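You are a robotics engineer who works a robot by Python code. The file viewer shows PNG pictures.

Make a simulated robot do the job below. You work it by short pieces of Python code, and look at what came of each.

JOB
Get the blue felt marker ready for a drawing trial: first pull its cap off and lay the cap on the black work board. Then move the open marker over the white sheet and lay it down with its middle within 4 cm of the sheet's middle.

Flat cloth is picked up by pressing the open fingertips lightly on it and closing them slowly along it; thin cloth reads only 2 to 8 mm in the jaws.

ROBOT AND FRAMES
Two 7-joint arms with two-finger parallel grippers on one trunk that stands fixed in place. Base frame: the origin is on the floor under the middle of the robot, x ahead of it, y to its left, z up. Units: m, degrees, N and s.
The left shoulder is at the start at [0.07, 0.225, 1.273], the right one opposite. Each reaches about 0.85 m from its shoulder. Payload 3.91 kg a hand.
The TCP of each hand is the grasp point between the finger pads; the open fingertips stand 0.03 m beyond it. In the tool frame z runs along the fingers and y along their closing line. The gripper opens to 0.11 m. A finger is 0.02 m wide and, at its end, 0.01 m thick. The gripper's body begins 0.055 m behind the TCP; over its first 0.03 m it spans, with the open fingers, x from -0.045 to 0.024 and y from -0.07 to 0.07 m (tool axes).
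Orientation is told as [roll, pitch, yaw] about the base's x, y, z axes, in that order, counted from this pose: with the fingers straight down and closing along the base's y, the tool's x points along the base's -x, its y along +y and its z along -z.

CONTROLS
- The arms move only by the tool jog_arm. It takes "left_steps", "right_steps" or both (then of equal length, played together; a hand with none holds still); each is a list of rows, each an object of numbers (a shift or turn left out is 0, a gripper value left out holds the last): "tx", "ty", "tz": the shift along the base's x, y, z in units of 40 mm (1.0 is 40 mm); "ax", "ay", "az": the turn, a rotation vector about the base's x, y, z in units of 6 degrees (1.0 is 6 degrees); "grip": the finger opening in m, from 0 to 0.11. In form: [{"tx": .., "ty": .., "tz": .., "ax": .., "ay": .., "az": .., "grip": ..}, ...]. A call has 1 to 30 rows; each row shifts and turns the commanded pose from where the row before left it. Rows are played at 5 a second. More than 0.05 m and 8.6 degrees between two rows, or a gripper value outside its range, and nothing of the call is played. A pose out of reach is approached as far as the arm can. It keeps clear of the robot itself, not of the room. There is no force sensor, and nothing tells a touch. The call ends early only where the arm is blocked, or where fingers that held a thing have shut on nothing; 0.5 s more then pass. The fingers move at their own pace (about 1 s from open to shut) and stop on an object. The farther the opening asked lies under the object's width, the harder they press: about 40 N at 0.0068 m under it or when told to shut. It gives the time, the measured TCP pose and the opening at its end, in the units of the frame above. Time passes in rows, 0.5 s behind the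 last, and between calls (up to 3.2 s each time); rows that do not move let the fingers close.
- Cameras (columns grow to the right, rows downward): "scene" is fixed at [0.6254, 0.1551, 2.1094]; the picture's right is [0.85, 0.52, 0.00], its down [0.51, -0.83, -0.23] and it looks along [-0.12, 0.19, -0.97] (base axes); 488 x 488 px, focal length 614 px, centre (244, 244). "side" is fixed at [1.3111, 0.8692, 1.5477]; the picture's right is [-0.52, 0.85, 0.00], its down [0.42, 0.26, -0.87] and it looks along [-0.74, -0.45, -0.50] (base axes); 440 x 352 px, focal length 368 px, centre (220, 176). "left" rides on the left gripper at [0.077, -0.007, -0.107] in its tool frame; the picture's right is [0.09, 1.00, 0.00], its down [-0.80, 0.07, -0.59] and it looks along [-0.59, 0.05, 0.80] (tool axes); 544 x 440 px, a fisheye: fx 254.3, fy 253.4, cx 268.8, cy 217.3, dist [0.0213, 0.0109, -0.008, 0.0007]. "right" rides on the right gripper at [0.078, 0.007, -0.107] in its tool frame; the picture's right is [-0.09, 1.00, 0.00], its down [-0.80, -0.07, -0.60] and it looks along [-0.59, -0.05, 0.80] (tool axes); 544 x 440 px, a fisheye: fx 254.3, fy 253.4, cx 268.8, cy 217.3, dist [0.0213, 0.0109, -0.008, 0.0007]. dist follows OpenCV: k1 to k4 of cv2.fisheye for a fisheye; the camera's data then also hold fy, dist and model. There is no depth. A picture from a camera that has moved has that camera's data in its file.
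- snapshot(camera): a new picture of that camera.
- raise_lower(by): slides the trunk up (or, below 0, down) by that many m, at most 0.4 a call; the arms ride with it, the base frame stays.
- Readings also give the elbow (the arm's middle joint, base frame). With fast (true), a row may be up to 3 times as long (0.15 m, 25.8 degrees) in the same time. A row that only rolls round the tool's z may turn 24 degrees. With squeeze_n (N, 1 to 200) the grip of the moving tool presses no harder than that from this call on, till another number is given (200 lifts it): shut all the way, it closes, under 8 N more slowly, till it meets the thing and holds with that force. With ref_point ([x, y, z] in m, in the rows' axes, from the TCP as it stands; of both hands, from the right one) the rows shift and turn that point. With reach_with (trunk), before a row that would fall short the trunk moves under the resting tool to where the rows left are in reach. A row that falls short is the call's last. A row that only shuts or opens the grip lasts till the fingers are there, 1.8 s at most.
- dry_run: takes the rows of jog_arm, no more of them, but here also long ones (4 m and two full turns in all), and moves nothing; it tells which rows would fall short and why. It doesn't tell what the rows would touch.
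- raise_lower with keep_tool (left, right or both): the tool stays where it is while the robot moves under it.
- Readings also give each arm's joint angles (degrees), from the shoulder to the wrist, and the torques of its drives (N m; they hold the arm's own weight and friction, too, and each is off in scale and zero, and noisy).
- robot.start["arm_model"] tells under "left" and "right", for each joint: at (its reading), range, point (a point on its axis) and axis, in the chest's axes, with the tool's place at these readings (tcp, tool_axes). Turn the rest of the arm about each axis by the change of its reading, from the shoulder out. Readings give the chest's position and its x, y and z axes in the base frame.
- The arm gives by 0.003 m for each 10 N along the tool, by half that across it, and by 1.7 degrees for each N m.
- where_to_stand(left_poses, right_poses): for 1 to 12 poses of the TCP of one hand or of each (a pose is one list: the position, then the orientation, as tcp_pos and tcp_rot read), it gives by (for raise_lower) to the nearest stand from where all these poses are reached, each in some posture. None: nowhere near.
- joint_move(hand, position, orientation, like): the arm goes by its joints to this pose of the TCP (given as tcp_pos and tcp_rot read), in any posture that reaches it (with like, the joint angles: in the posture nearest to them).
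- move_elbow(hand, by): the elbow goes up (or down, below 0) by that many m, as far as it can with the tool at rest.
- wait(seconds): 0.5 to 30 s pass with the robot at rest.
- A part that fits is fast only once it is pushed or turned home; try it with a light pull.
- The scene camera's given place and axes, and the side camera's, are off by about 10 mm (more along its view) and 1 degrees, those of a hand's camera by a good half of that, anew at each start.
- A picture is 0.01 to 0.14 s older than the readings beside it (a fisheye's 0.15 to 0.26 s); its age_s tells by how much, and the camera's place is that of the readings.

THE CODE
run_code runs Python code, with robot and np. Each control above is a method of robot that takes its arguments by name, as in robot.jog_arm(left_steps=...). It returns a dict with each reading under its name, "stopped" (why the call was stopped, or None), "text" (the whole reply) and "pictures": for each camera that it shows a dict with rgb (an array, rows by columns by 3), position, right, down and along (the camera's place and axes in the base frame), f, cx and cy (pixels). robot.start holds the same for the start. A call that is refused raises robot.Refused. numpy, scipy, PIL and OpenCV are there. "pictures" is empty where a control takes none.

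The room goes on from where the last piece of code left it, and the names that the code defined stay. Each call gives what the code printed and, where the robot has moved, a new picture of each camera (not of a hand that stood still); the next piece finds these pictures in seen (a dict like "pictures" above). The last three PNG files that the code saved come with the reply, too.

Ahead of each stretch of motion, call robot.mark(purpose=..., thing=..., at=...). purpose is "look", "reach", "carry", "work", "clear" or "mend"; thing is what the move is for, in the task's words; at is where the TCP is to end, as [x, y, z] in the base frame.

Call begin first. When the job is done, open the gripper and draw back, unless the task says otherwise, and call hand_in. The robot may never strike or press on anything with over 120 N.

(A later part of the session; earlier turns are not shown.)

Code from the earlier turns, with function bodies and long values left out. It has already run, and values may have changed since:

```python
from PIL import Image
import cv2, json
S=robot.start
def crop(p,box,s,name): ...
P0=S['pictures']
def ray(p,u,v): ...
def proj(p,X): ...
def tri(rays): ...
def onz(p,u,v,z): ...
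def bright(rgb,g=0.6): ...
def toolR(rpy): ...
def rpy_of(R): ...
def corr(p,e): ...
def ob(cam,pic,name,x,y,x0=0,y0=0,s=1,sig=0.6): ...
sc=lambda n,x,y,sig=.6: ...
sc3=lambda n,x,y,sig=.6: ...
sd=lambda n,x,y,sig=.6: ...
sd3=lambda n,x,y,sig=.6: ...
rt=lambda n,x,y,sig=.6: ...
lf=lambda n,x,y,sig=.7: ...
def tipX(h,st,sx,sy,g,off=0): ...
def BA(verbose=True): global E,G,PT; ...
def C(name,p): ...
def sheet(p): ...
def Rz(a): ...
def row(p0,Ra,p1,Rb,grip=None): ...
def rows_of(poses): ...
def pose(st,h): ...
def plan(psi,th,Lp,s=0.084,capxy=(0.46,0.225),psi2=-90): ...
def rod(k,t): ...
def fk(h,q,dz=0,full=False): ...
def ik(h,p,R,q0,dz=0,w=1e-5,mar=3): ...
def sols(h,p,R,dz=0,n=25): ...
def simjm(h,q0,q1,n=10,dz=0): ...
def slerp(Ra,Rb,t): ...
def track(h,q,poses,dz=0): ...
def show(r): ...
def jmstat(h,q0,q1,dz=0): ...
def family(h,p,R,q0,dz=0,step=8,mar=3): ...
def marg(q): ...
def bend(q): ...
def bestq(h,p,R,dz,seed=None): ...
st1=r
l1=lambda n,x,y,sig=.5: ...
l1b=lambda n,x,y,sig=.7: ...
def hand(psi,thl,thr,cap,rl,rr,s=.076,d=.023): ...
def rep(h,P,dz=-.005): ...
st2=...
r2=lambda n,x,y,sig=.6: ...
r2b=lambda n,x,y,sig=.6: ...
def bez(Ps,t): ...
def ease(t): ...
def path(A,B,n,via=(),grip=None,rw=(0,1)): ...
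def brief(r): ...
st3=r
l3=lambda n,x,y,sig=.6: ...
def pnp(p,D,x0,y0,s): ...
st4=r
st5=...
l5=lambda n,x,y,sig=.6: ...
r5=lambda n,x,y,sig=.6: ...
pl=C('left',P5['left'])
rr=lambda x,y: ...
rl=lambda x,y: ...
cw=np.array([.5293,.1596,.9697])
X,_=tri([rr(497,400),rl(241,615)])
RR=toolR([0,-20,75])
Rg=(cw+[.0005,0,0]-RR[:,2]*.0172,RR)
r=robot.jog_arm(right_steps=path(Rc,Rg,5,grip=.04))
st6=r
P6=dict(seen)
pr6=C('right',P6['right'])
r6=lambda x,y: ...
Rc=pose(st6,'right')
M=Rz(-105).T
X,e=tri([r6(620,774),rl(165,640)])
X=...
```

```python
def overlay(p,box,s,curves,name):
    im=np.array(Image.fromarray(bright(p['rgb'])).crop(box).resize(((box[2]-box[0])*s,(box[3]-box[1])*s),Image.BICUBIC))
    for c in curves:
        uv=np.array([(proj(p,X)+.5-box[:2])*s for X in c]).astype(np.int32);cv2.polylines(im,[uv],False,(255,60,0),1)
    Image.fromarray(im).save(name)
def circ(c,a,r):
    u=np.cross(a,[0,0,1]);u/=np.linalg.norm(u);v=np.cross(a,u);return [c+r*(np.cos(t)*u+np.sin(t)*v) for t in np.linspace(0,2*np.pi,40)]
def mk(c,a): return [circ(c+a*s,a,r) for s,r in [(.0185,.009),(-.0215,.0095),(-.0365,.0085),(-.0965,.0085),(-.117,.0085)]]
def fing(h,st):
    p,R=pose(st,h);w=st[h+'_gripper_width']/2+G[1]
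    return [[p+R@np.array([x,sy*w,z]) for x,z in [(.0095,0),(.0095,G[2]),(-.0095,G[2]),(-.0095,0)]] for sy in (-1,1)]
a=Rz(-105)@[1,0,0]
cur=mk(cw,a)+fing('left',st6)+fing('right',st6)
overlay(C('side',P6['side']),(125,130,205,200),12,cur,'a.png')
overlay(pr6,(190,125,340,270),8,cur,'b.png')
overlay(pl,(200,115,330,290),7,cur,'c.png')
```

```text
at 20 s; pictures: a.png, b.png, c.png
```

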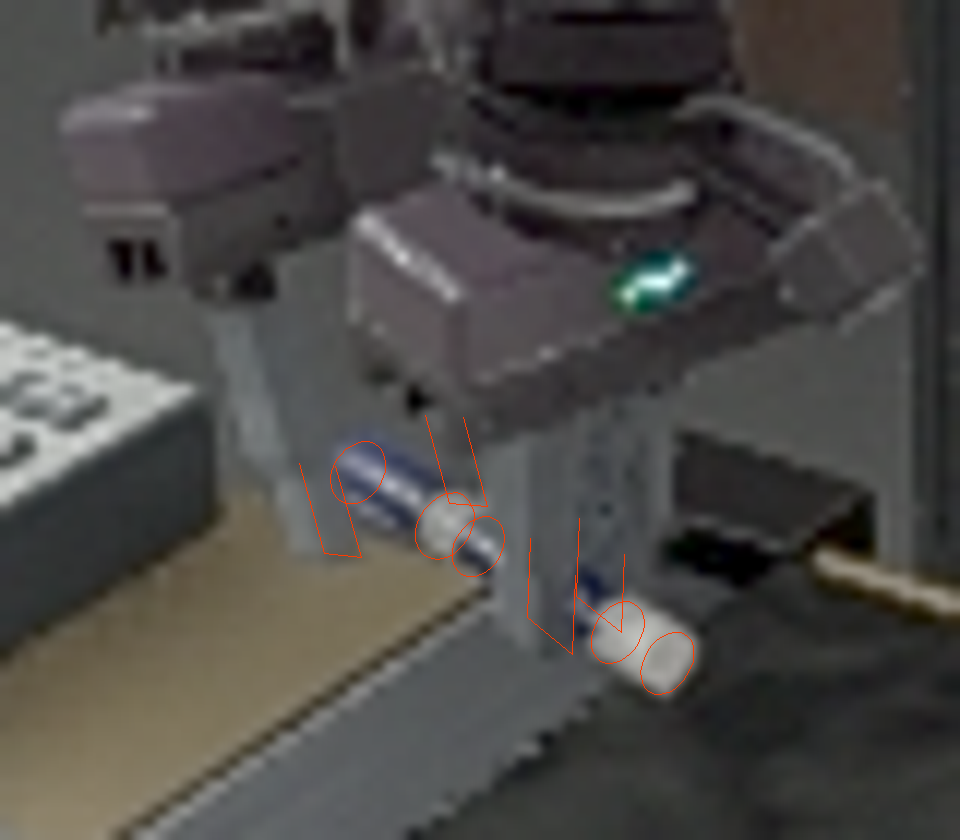

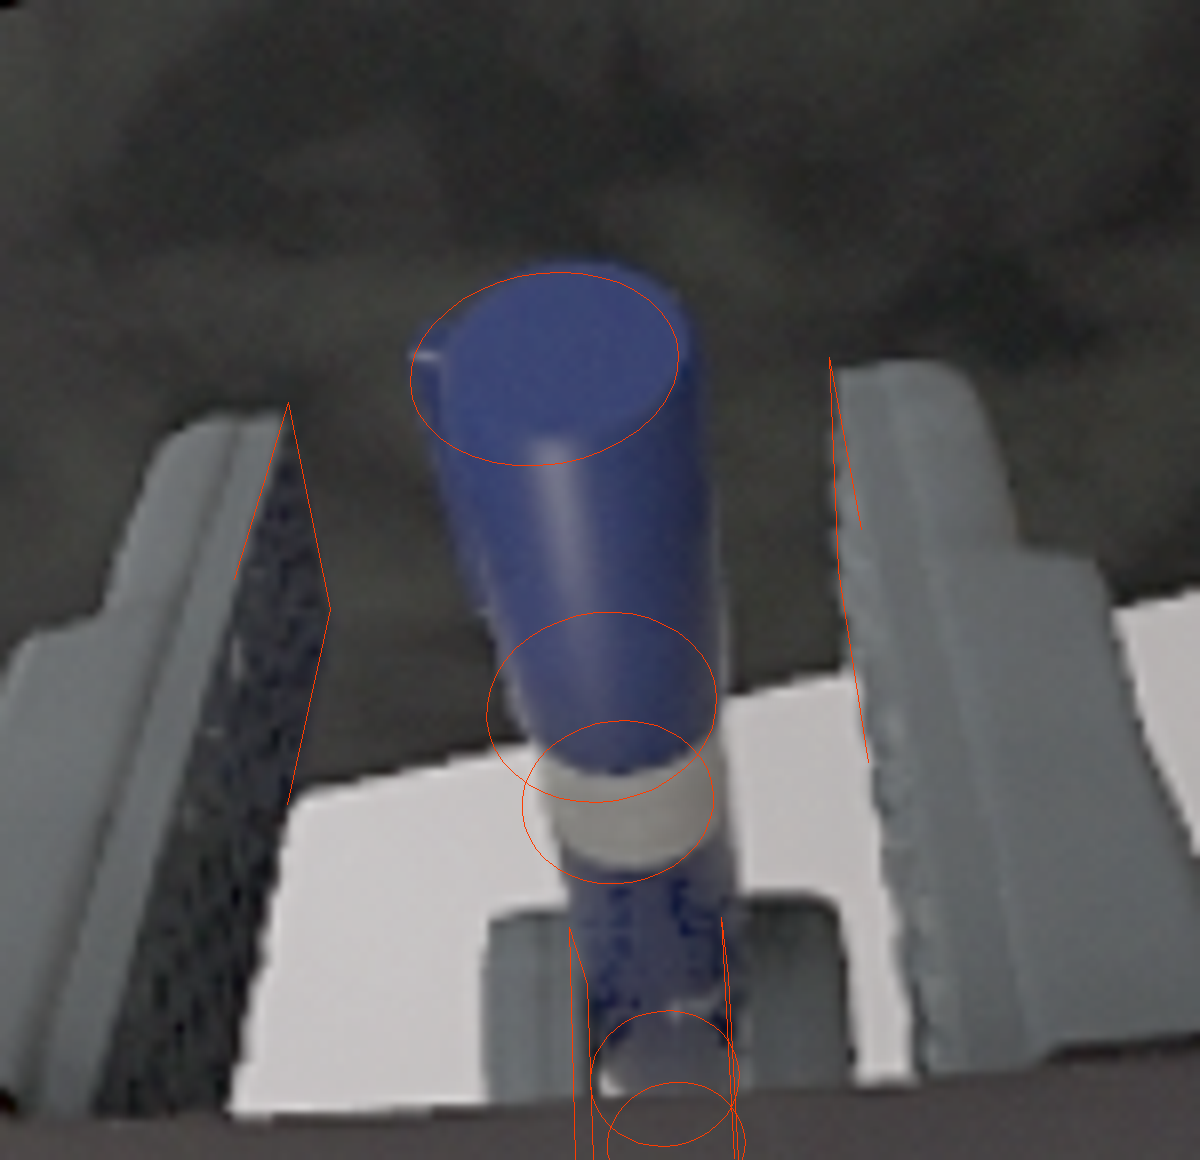

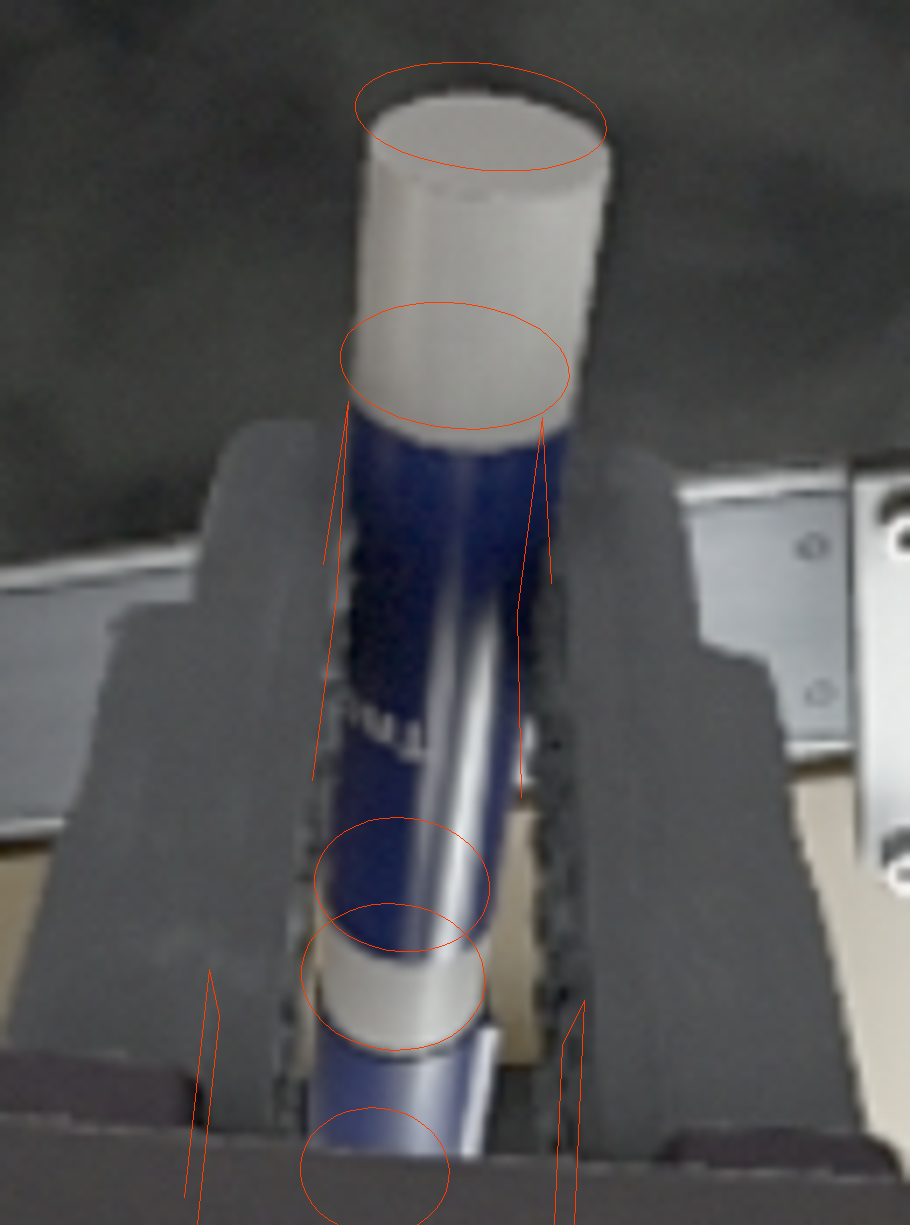

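```python
robot.mark(purpose='reach',thing='cap of the marker',at=[.5285,.1548,.9843])
r=robot.jog_arm(right_steps=[{'tz':-.025,'grip':.028},{'grip':0.0}]);brief(r);st7=r
crop(bright(r['pictures']['right']['rgb']) if r['pictures'] else bright(robot.snapshot(camera='right')['pictures']['right']['rgb']),(190,125,340,270),6,'a.png')
```

```text
None 20.9
left [0.5505, 0.2381, 0.9887] [0.0, -8.4, -104.9] 0.0147 [102.6, 41.3, -112.8, 81.9, -73.0, 18.7, 26.3] [18.31, -0.82, 7.69, -0.7, 0.08, 0.48, -0.06]
right [0.5287, 0.1555, 0.9852] [-0.4, -19.5, 75.2] 0.0192 [102.4, -6.3, -115.9, 69.5, -47.6, 18.4, 98.9] [17.26, 3.1, 6.49, -4.16, 0.61, -0.25, 0.0]
at 21 s; pictures: scene, right, side, a.png
```

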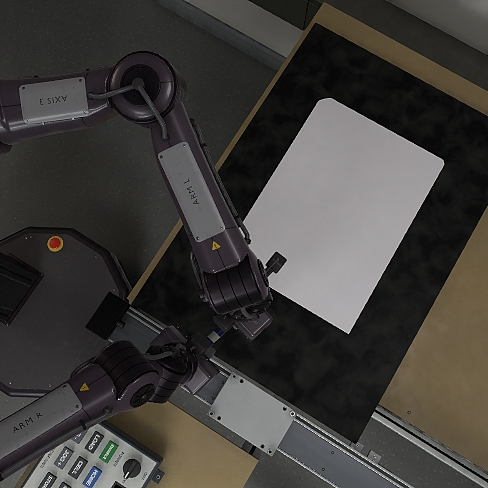

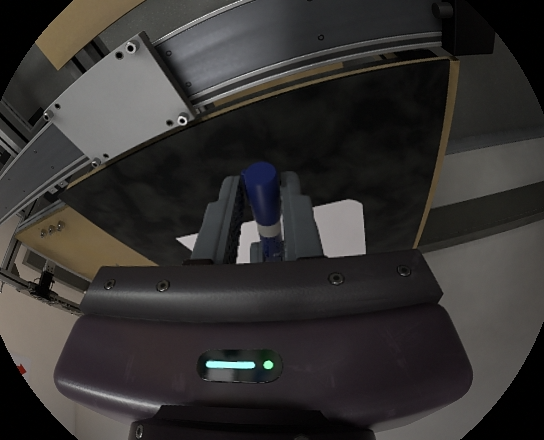

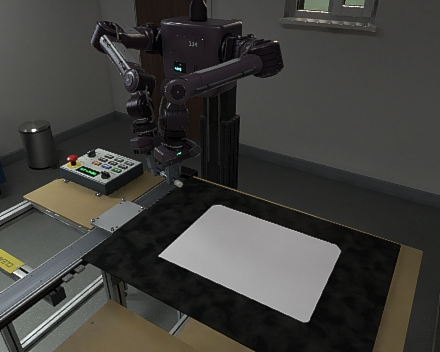

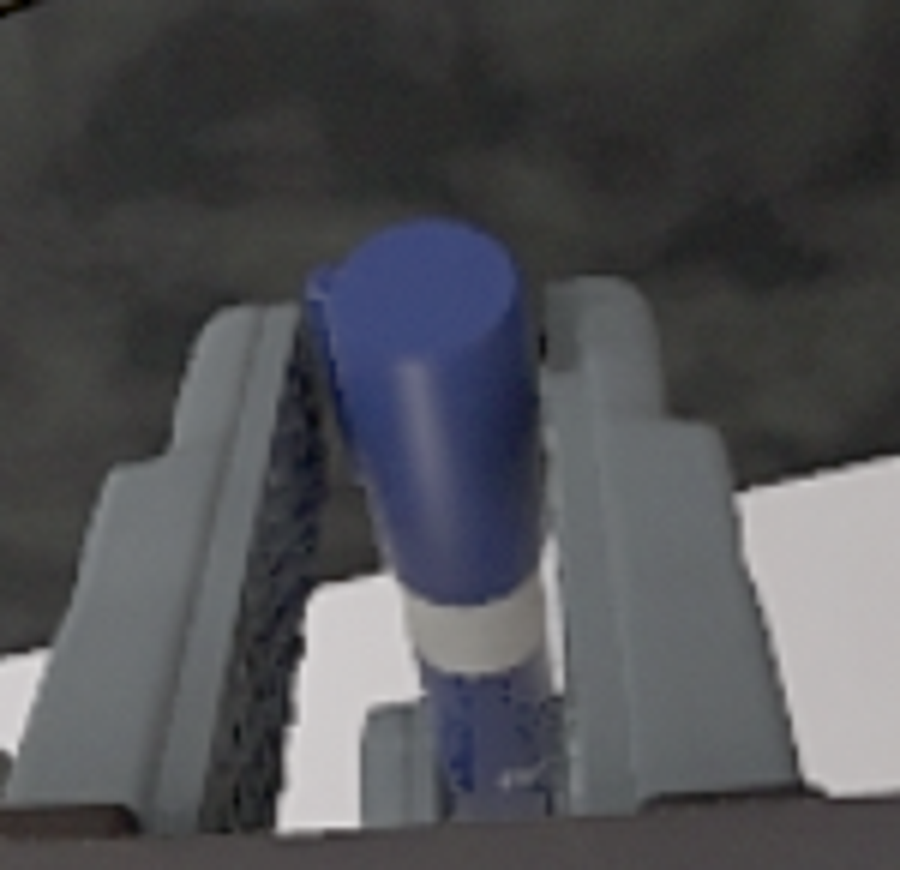

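```python
Lc=pose(st7,'left');Rc=pose(st7,'right')
prof=np.array([0,.03,.07,.12,.18,.26,.38,.55,.75,.92,1])
ls=rows_of([(Lc[0]-a*.035*t,Lc[1]) for t in prof]);rs=rows_of([(Rc[0]+a*.035*t,Rc[1]) for t in prof])
robot.mark(purpose='work',thing='cap of the marker',at=(Rc[0]+a*.035).tolist())
r=robot.jog_arm(left_steps=ls,right_steps=rs);brief(r);st8=r
```

```text
None 23.2
left [0.5587, 0.2717, 0.9891] [0.0, -8.5, -104.9] 0.0147 [103.0, 42.6, -114.2, 77.5, -73.7, 20.4, 20.4] [19.03, -0.86, 7.84, -0.52, 0.31, 0.22, 0.04]
right [0.5189, 0.1209, 0.9844] [-0.5, -19.6, 75.0] 0.0192 [104.2, 0.5, -116.4, 78.6, -46.3, 16.0, 99.8] [16.43, 2.57, 7.03, -3.4, 0.51, -0.03, 0.0]
at 23 s; pictures: scene, right, left, side
```

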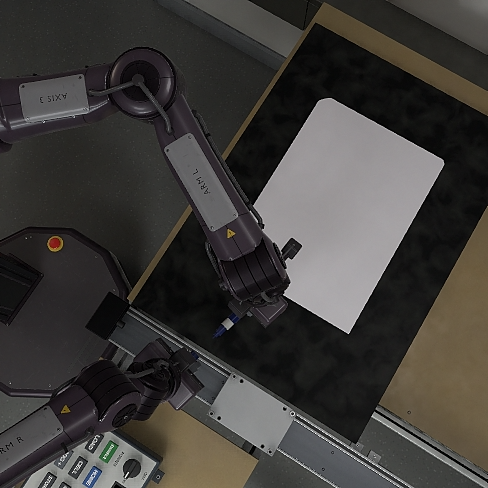

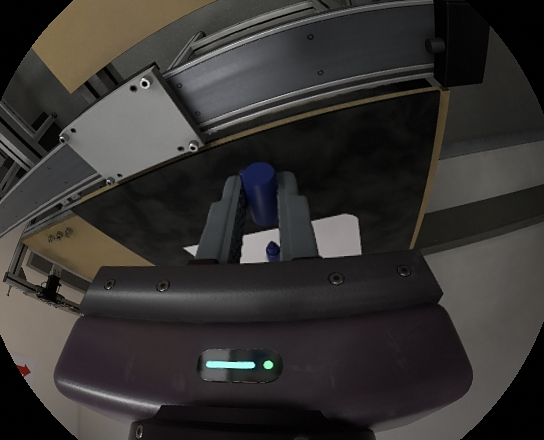

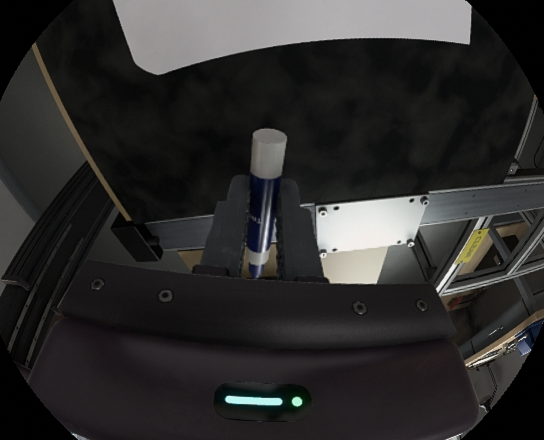

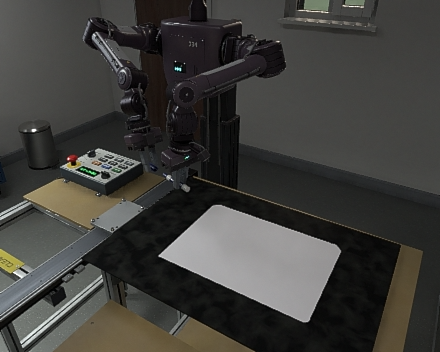

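```python
P8=dict(seen)
Rc=pose(st8,'right');Rd=(np.array([.432,.222,.8902]),toolR([0,-17.5,75]))
rs=path(Rc,Rd,13,via=[[.46,.15,.98],[.432,.222,.93]])
d=robot.dry_run(right_steps=rs)['text'];print(d)
if d.startswith('every'):
    robot.mark(purpose='carry',thing='cap of the marker',at=Rd[0].tolist())
    r=robot.jog_arm(right_steps=rs);brief(r);st9=r
```

```text
every row is in reach
None 26.1
left [0.5585, 0.2704, 0.9901] [0.0, -8.4, -105.0] 0.0147 [102.9, 42.5, -114.2, 77.6, -73.6, 20.3, 20.4] [18.73, -1.38, 7.53, -1.24, 0.37, 0.34, -0.01]
right [0.4341, 0.2217, 0.8923] [0.4, -17.7, 75.3] 0.0192 [90.1, -18.1, -116.8, 67.2, -47.5, 6.2, 104.7] [12.14, 0.61, 5.57, -1.68, 0.41, 0.01, -0.05]
at 26 s; pictures: scene, right, side
```

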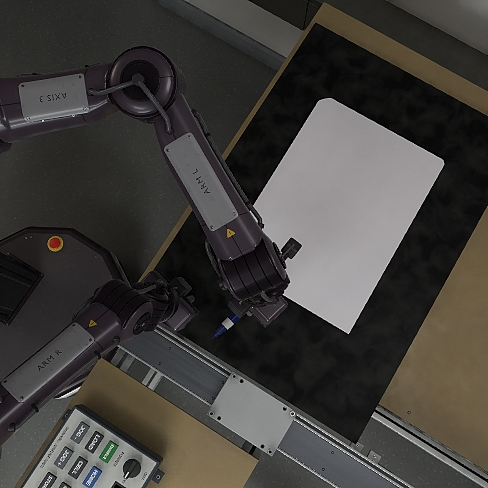

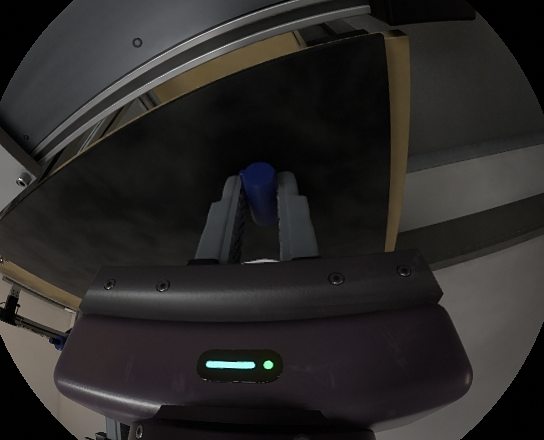

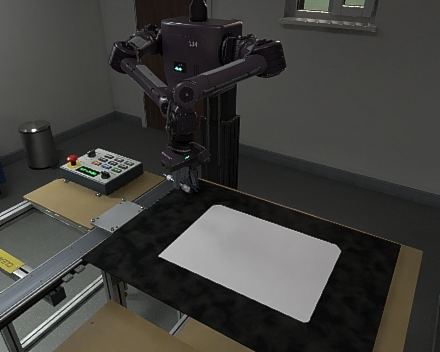

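```python
def greg(h,q):
    p,R,Ps,As=fk(h,q,0,True)
    pts_=[(Ps[3],3),((Ps[3]+Ps[4])/2,4),(Ps[4],4),(Ps[5],5),(p-R[:,2]*.09,7)]
    Y=np.zeros((7,len(pts_)))
    for k,(X,nj) in enumerate(pts_):
        for j in range(nj): Y[j,k]=As[j]@np.cross(X-Ps[j],[0,0,9.81])
    Jz=np.array([As[j]@np.cross(p+R[:,2]*.025-Ps[j],[0,0,1.]) for j in range(7)])
    return Y,Jz
from scipy.optimize import nnls
def fitg(h,sts,test):
    Y=np.vstack([greg(h,s[h+'_joint angles'])[0] for s in sts]);t=np.concatenate([s[h+'_joint torques'] for s in sts])
    w=np.tile([1,1,1.5,1.5,5,5,5],len(sts));m=nnls(Y*w[:,None],t*w)[0];print(m)
    for s in sts+test:
        Y,Jz=greg(h,s[h+'_joint angles']);print((np.array(s[h+'_joint torques'])-Y@m).round(2))
    print('per 10N up',(-10*Jz).round(2))
st9b=robot.snapshot(camera='left');P9=dict(seen);P9['left']=st9b['pictures']['left']
fitg('right',[S,st1,st2,st3,st4,st5,st6,st8],[st9]+([st9b] if 'right_joint torques' in st9b else []))
crop(bright(P9['left']['rgb']),(60,100,260,260),6,'a.png')
```

```text
[1.9661 0.     0.042  2.4958 0.    ]
[-0.49  0.98 -0.06 -0.39 -0.06 -0.03  0.04]
[-1.28  1.15 -0.26 -0.25  0.02 -0.15  0.05]
[ 0.54  1.05 -0.32 -0.11 -0.14 -0.07 -0.07]
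[-0.05  0.61 -0.08 -0.48 -0.02 -0.07 -0.01]
[-0.03  0.75 -0.17 -0.65 -0.02 -0.09 -0.02]
[ 0.05  1.44 -0.08  0.02  0.02 -0.19  0.  ]
[-0.24  1.34 -0.21 -0.54  0.04 -0.2  -0.05]
[ 0.17  0.78 -0.21 -0.49 -0.1  -0.03  0.  ]
[-1.84  0.59 -1.29 -0.   -0.14  0.01 -0.05]
per 10N up [-3.61 -0.01 -3.18  0.83 -0.86  0.16 -0.  ]
at 26 s; pictures: a.png
```

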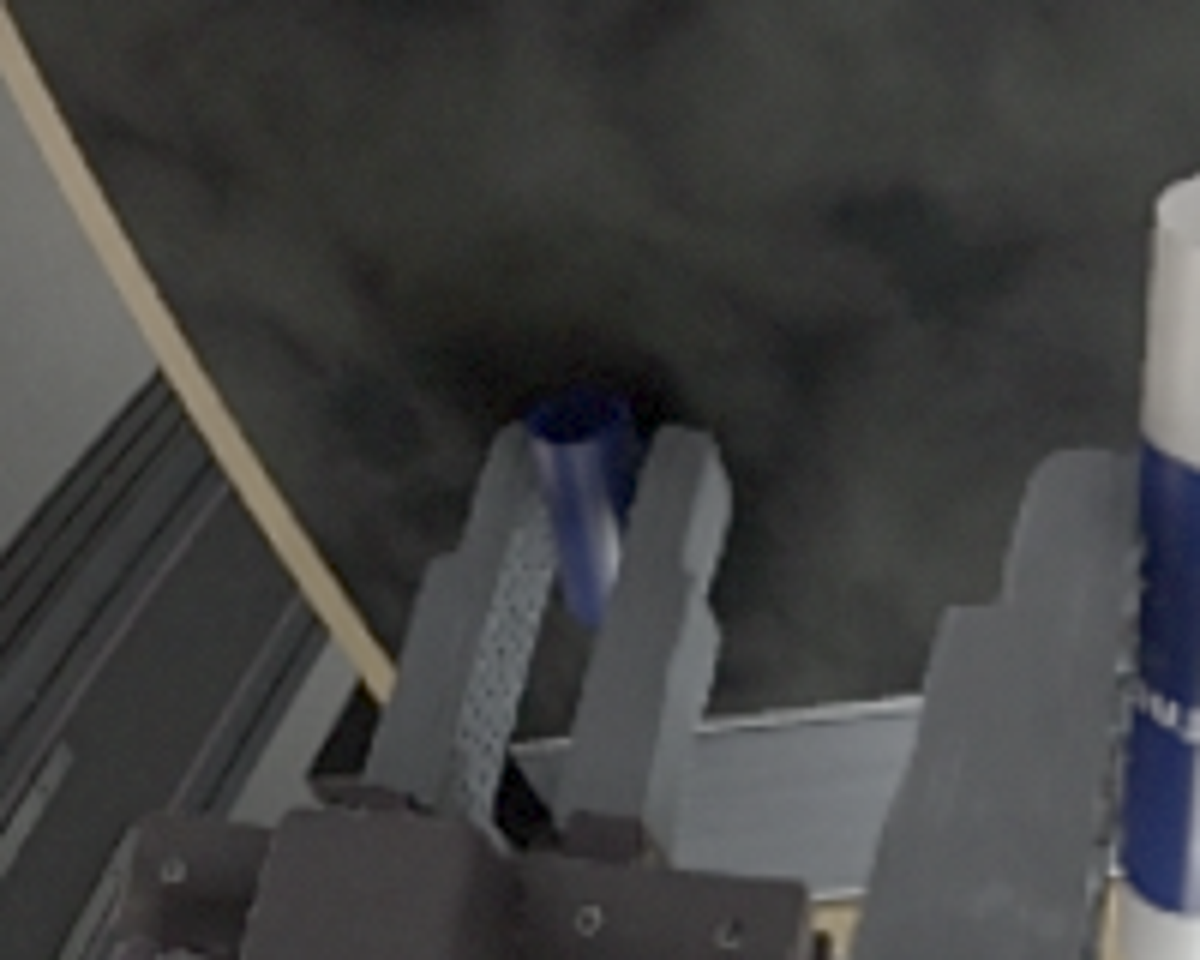

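```python
Rc=pose(st9,'right');Ru=(np.array([.42,.12,1.02]),Rc[1])
rs=[{'grip':.023},{'grip':.028},{'grip':.036},{'grip':.045}]+path(Rc,Ru,10,via=[Rc[0]+[0,-.005,.07]],grip=.045)
d=robot.dry_run(right_steps=rs)['text'];print(d)
if d.startswith('every'):
    robot.mark(purpose='clear',thing='cap of the marker',at=Ru[0].tolist())
    r=robot.jog_arm(right_steps=rs);brief(r);st10=r
```

```text
every row is in reach
None 29.5
left [0.5589, 0.2713, 0.9893] [0.0, -8.4, -104.9] 0.0147 [103.0, 42.6, -114.2, 77.4, -73.8, 20.4, 20.2] [18.78, -1.01, 7.68, -0.97, 0.27, 0.26, 0.04]
right [0.4167, 0.1189, 1.0185] [0.0, -17.6, 75.2] 0.0447 [105.6, 6.0, -105.1, 99.2, -57.3, 7.1, 110.8] [14.27, 1.83, 7.62, -2.68, 0.4, -0.06, -0.07]
at 30 s; pictures: scene, right, side
```

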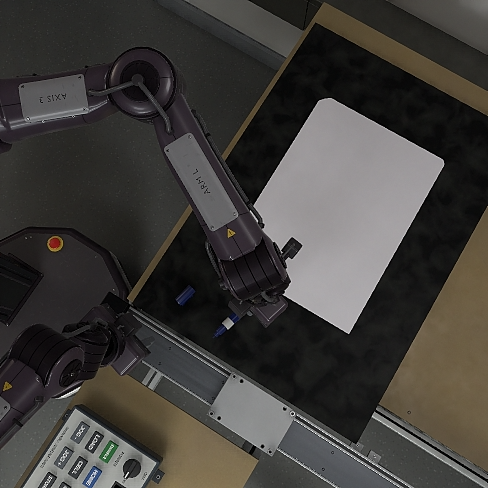

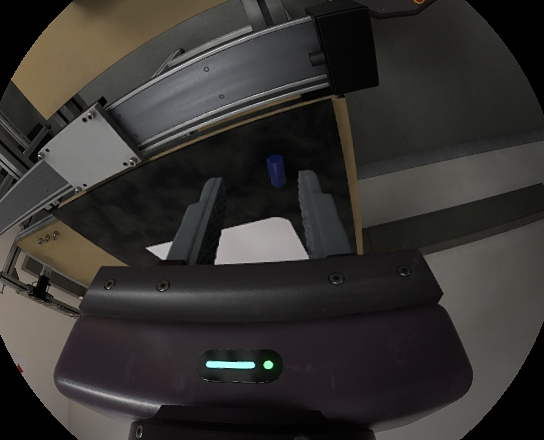

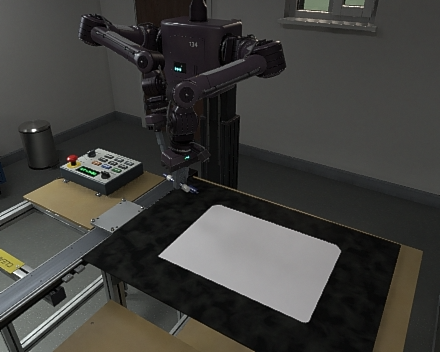

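```python
P10=dict(seen);ZB=.864
for c in ['scene','side']: print(sheet(C(c,P0[c])))
ps=C('scene',P10['scene'])
crop(bright(P10['scene']['rgb']),(165,275,265,350),10,'a.png')
print('cap',onz(ps,185,295.5,.873),'tip',onz(ps,214,337,.970))
fitg('left',[S,st1,st2,st3,st5,st6,st8,st10],[st4])
```

```text
((600.5814208984375, 542.9417114257812), (297.4122619628906, 420.1025695800781), 0.7302282452583313)
((600.7721557617188, 543.21142578125), (297.2264709472656, 421.9945068359375), 0.5895272493362427)
cap [0.4379 0.2275 0.873 ] tip [0.5385 0.1868 0.97  ]
[3.0044 0.     0.1946 1.2123 1.1163]
[ 0.6  -0.28 -0.01  0.87  0.16  0.17 -0.  ]
[ 0.26  0.84 -0.06  0.49 -0.1   0.29  0.01]
[-0.06  0.4  -0.23  0.45  0.04  0.24 -0.  ]
[-0.24  0.07  0.14  0.62 -0.01  0.13  0.08]
[-0.24  0.68  0.08  0.59  0.2   0.15 -0.  ]
[0.62 0.05 0.29 0.73 0.13 0.17 0.06]
[0.21 0.76 0.25 1.21 0.15 0.07 0.04]
[-0.04  0.61  0.1   0.76  0.12  0.11  0.04]
[ 0.63 -0.19 -0.12  0.61  0.08  0.18 -0.04]
per 10N up [-5.72 -0.02 -2.48  0.08 -0.38  0.13 -0.  ]
at 30 s; pictures: a.png
```

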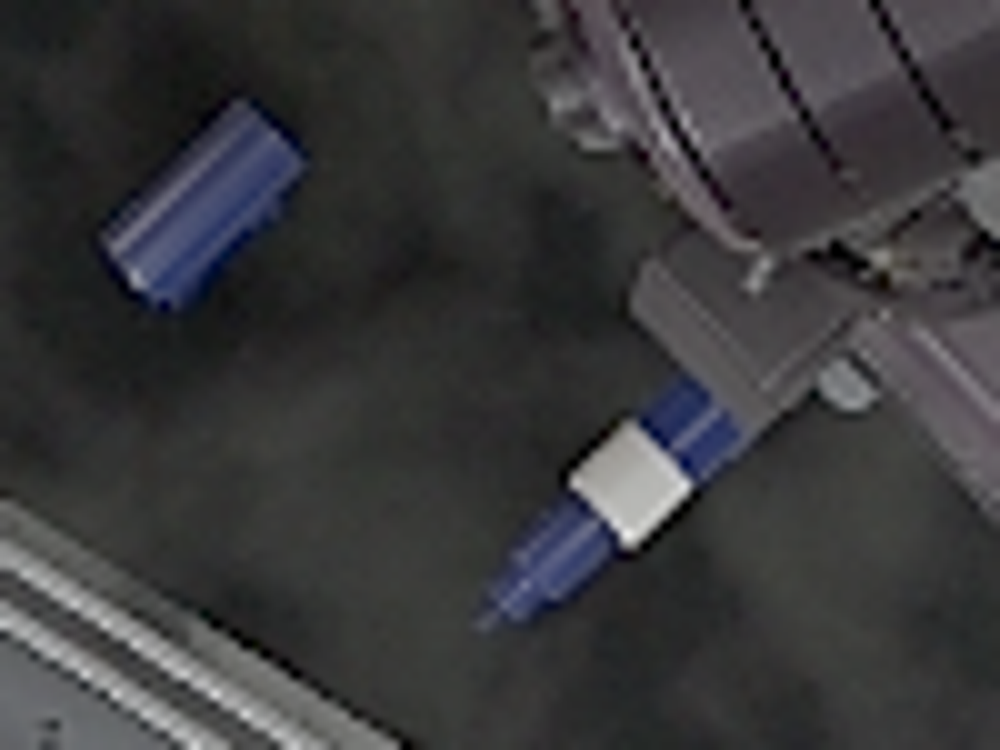

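```python
Lc=pose(st10,'left');yaw=-30
Ld=(np.array([.6007,.543,.8925])-Rz(yaw)@[.024,0,0],toolR([0,-7.7,yaw]))
ls=path(Lc,Ld,21,via=[[.57,.46,.99],Ld[0]+[0,0,.05]],rw=(0,.85))
d=robot.dry_run(left_steps=ls+[{'tz':-.1},{'tz':2,'tx':-.3},{'tx':-2,'tz':1.5,'ty':-1}])['text'];print(d,Ld[0])
if d.startswith('every'):
    robot.mark(purpose='carry',thing='open marker',at=Ld[0].tolist())
    r=robot.jog_arm(left_steps=ls);brief(r);st11=r
    fitg('left',[S,st1,st2,st3,st5,st6,st8,st10],[st11])
```

```text
every row is in reach [0.5799 0.555  0.8925]
None 34.0
left [0.5821, 0.5552, 0.8929] [0.0, -7.5, -30.4] 0.0147 [81.7, 39.1, -121.4, 18.8, -62.5, 36.6, 50.9] [19.84, 2.58, 2.14, -3.22, 0.35, 0.18, -0.02]
right [0.4173, 0.1197, 1.0174] [0.1, -17.5, 75.1] 0.0447 [105.4, 6.0, -105.3, 99.4, -57.2, 6.9, 110.8] [13.98, 2.57, 7.91, -2.47, 0.51, -0.14, 0.0]
[3.0044 0.     0.1946 1.2123 1.1163]
[ 0.6  -0.28 -0.01  0.87  0.16  0.17 -0.  ]
[ 0.26  0.84 -0.06  0.49 -0.1   0.29  0.01]
[-0.06  0.4  -0.23  0.45  0.04  0.24 -0.  ]
[-0.24  0.07  0.14  0.62 -0.01  0.13  0.08]
[-0.24  0.68  0.08  0.59  0.2   0.15 -0.  ]
[0.62 0.05 0.29 0.73 0.13 0.17 0.06]
[0.21 0.76 0.25 1.21 0.15 0.07 0.04]
[-0.04  0.61  0.1   0.76  0.12  0.11  0.04]
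[ 0.64  0.63  0.4   1.07  0.08  0.09 -0.02]
per 10N up [-5.1  -0.47 -0.7   1.78 -0.26 -0.18 -0.  ]
at 34 s; pictures: scene, left, side
```

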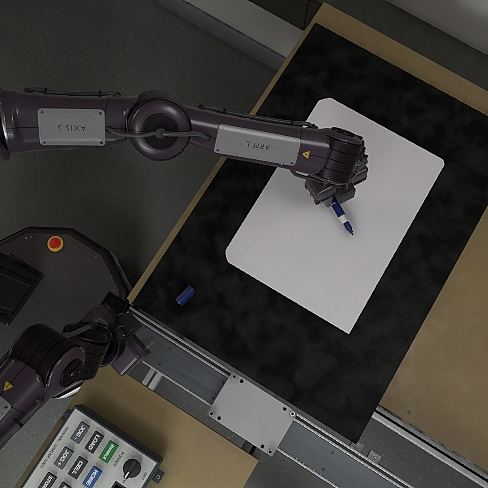

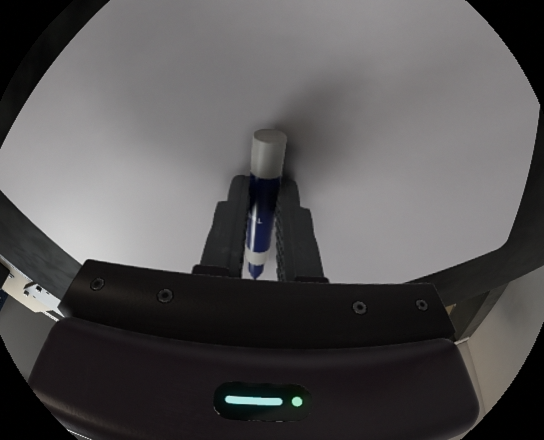

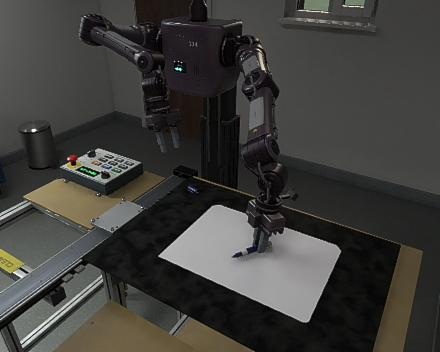

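```python
robot.mark(purpose='carry',thing='open marker',at=[.582,.555,.8904])
r=robot.jog_arm(left_steps=[{'tz':-.0625}]);brief(r);st12=r
fitg('left',[S,st1,st2,st3,st5,st6,st8,st10],[st11,st12])
```

```text
None 34.4
left [0.5827, 0.5566, 0.8915] [0.0, -7.6, -30.4] 0.0147 [81.6, 39.3, -121.0, 19.0, -62.4, 36.3, 50.9] [17.91, 1.76, 1.39, -2.98, 0.4, 0.2, 0.05]
right [0.4172, 0.1197, 1.0175] [0.1, -17.5, 75.1] 0.0447 [105.4, 6.0, -105.3, 99.4, -57.2, 6.9, 110.8] [14.18, 2.51, 7.67, -2.42, 0.51, -0.11, 0.02]
[3.0044 0.     0.1946 1.2123 1.1163]
[ 0.6  -0.28 -0.01  0.87  0.16  0.17 -0.  ]
[ 0.26  0.84 -0.06  0.49 -0.1   0.29  0.01]
[-0.06  0.4  -0.23  0.45  0.04  0.24 -0.  ]
[-0.24  0.07  0.14  0.62 -0.01  0.13  0.08]
[-0.24  0.68  0.08  0.59  0.2   0.15 -0.  ]
[0.62 0.05 0.29 0.73 0.13 0.17 0.06]
[0.21 0.76 0.25 1.21 0.15 0.07 0.04]
[-0.04  0.61  0.1   0.76  0.12  0.11  0.04]
[ 0.64  0.63  0.4   1.07  0.08  0.09 -0.02]
[-1.26 -0.22 -0.39  1.27  0.12  0.11  0.05]
per 10N up [-5.1  -0.48 -0.72  1.76 -0.26 -0.18 -0.  ]
at 34 s; pictures: scene, side
```

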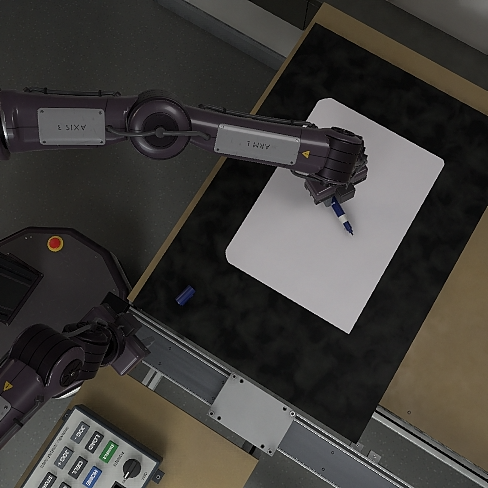

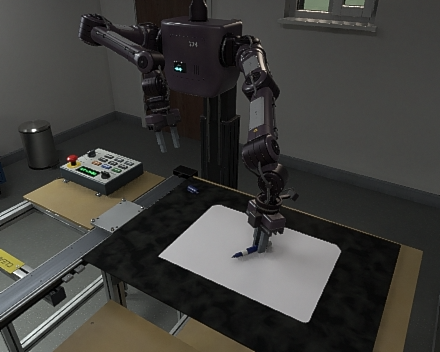

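```python
robot.mark(purpose='clear',thing='open marker',at=[.5827,.5566,.8915])
r=robot.jog_arm(left_steps=[{'grip':.0185},{'grip':.023},{'grip':.030},{'grip':.040}]);brief(r);st13=r
```

```text
None 36.0
left [0.5832, 0.5564, 0.8915] [0.0, -7.5, -30.5] 0.0395 [81.4, 38.3, -122.9, 17.7, -61.8, 38.3, 51.5] [17.16, 2.16, 1.53, -2.87, 0.43, 0.07, 0.01]
right [0.417, 0.1194, 1.0175] [0.1, -17.5, 75.1] 0.0447 [105.4, 5.9, -105.3, 99.2, -57.2, 7.0, 110.7] [14.0, 2.23, 8.0, -2.44, 0.48, -0.12, 0.0]
at 36 s; pictures: scene, left, side
```

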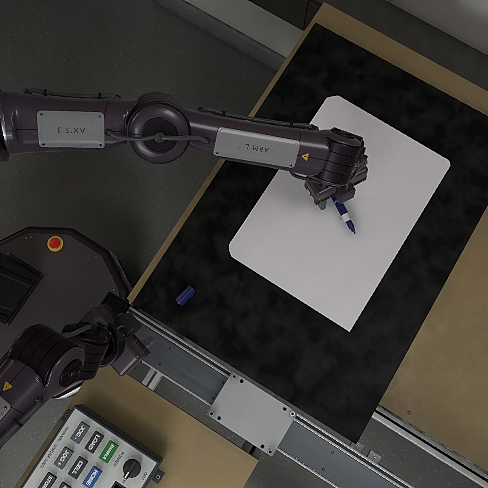

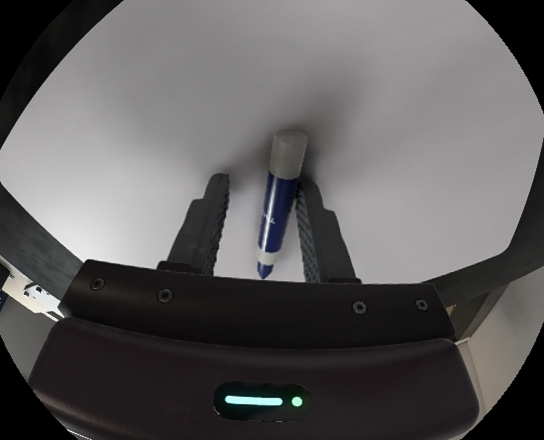

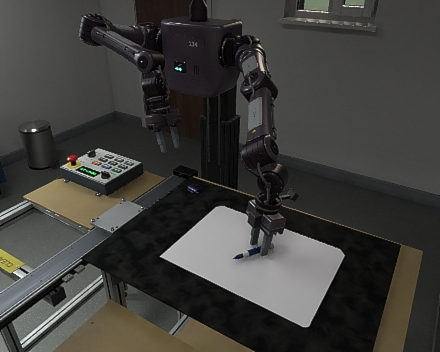

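```python
Lc=pose(st13,'left');y=Lc[1][:,1]
p1=Lc[0]+[0,0,.004];p2=p1+y*.002+[0,0,.004];p3=p2+y*.002+[0,0,.009];pe=np.array([.48,.52,1.04])
ps_=[Lc,(p1,Lc[1],.04),(p2,Lc[1],.04),(p3,Lc[1],.06)]+[(bez([p3,p3+[0,0,.09],pe],t),Lc[1],.08) for t in (.09,.21,.35,.5,.65,.79,.9,.97,1)]
ls=rows_of(ps_)
d=robot.dry_run(left_steps=ls)['text'];print(d)
if d.startswith('every'):
    robot.mark(purpose='clear',thing='open marker',at=pe.tolist())
    r=robot.jog_arm(left_steps=ls);brief(r);st14=r
```

```text
every row is in reach
None 38.9
left [0.4764, 0.5174, 1.0392] [0.0, -7.6, -30.4] 0.0798 [115.5, 76.0, -115.0, 79.5, -84.0, 9.2, 62.7] [11.92, -7.09, 8.31, -0.22, 0.35, 0.3, -0.02]
right [0.4173, 0.1197, 1.0174] [0.1, -17.5, 75.1] 0.0447 [106.2, 5.9, -106.1, 99.4, -56.3, 7.6, 111.1] [13.65, 3.17, 8.07, -2.36, 0.48, -0.22, 0.0]
at 39 s; pictures: scene, left, side
```

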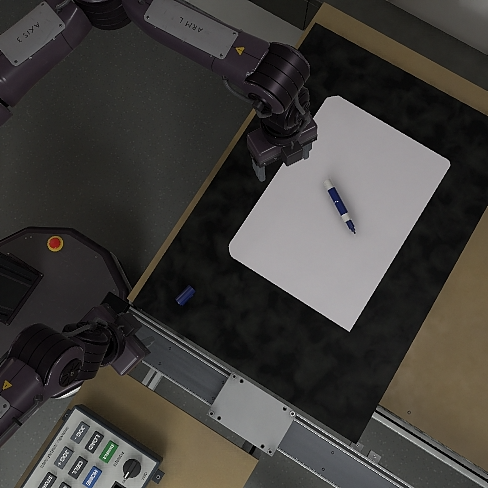

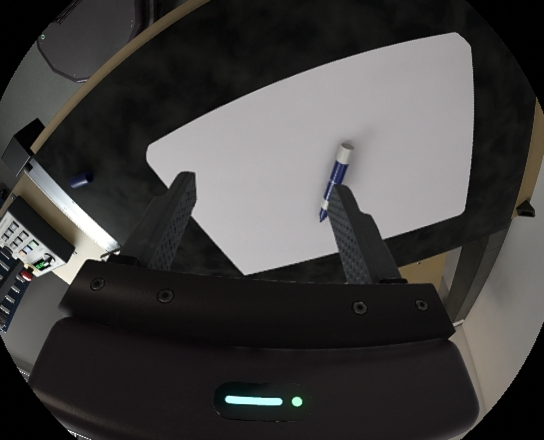

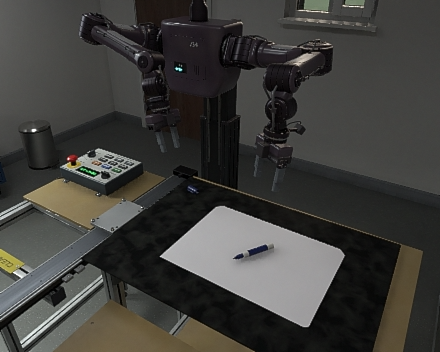

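```python
PA=dict(seen)
pb=robot.snapshot(camera='scene')['pictures']['scene'];pc=robot.snapshot(camera='side')['pictures']['side']
ps=C('scene',pb);print(sheet(ps),sheet(C('side',pc)))
def blue(p,box):
    x0,y0,x1,y1=box;im=p['rgb'][y0:y1,x0:x1].astype(int);v,u=np.nonzero(im[...,2]-im[...,0]>20);return round(u.mean()+x0,2),round(v.mean()+y0,2)
for p in (PA['scene'],pb): print(blue(p,(310,170,370,245)),blue(p,(170,280,200,310)))
t0=onz(ps,327,180,.872);t1=onz(ps,355,234,.872);mid=(t0+t1)/2
print(t0,t1,mid,np.linalg.norm(mid[:2]-np.array(sheet(ps)[0])/1000))
overlay(ps,(290,160,390,260),8,[[np.r_[np.array(sheet(ps)[0])/1000+.04*np.array([np.cos(t),np.sin(t)]),.872] for t in np.linspace(0,6.29,40)]],'a.png')
```

```text
((606.1097412109375, 552.2140502929688), (420.0200500488281, 297.47625732421875), 88.99873352050781) ((606.3681640625, 552.5632934570312), (421.8128662109375, 297.1790466308594), 88.87242889404297)
(np.float64(339.44), np.float64(205.25)) (np.float64(185.61), np.float64(295.65))
(np.float64(339.43), np.float64(205.23)) (np.float64(185.54), np.float64(295.73))
[0.5565 0.5844 0.872 ] [0.6627 0.5153 0.872 ] [0.6096 0.5498 0.872 ] 0.004225153891752183
at 39 s; pictures: a.png
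```

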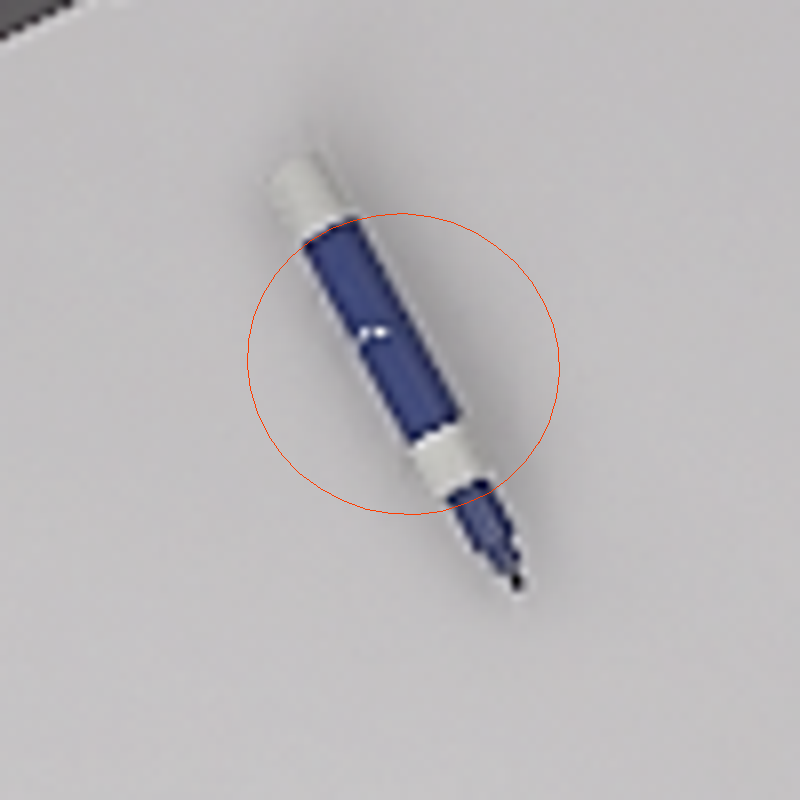

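Request:
hand_in()

```text
Handed in.
```

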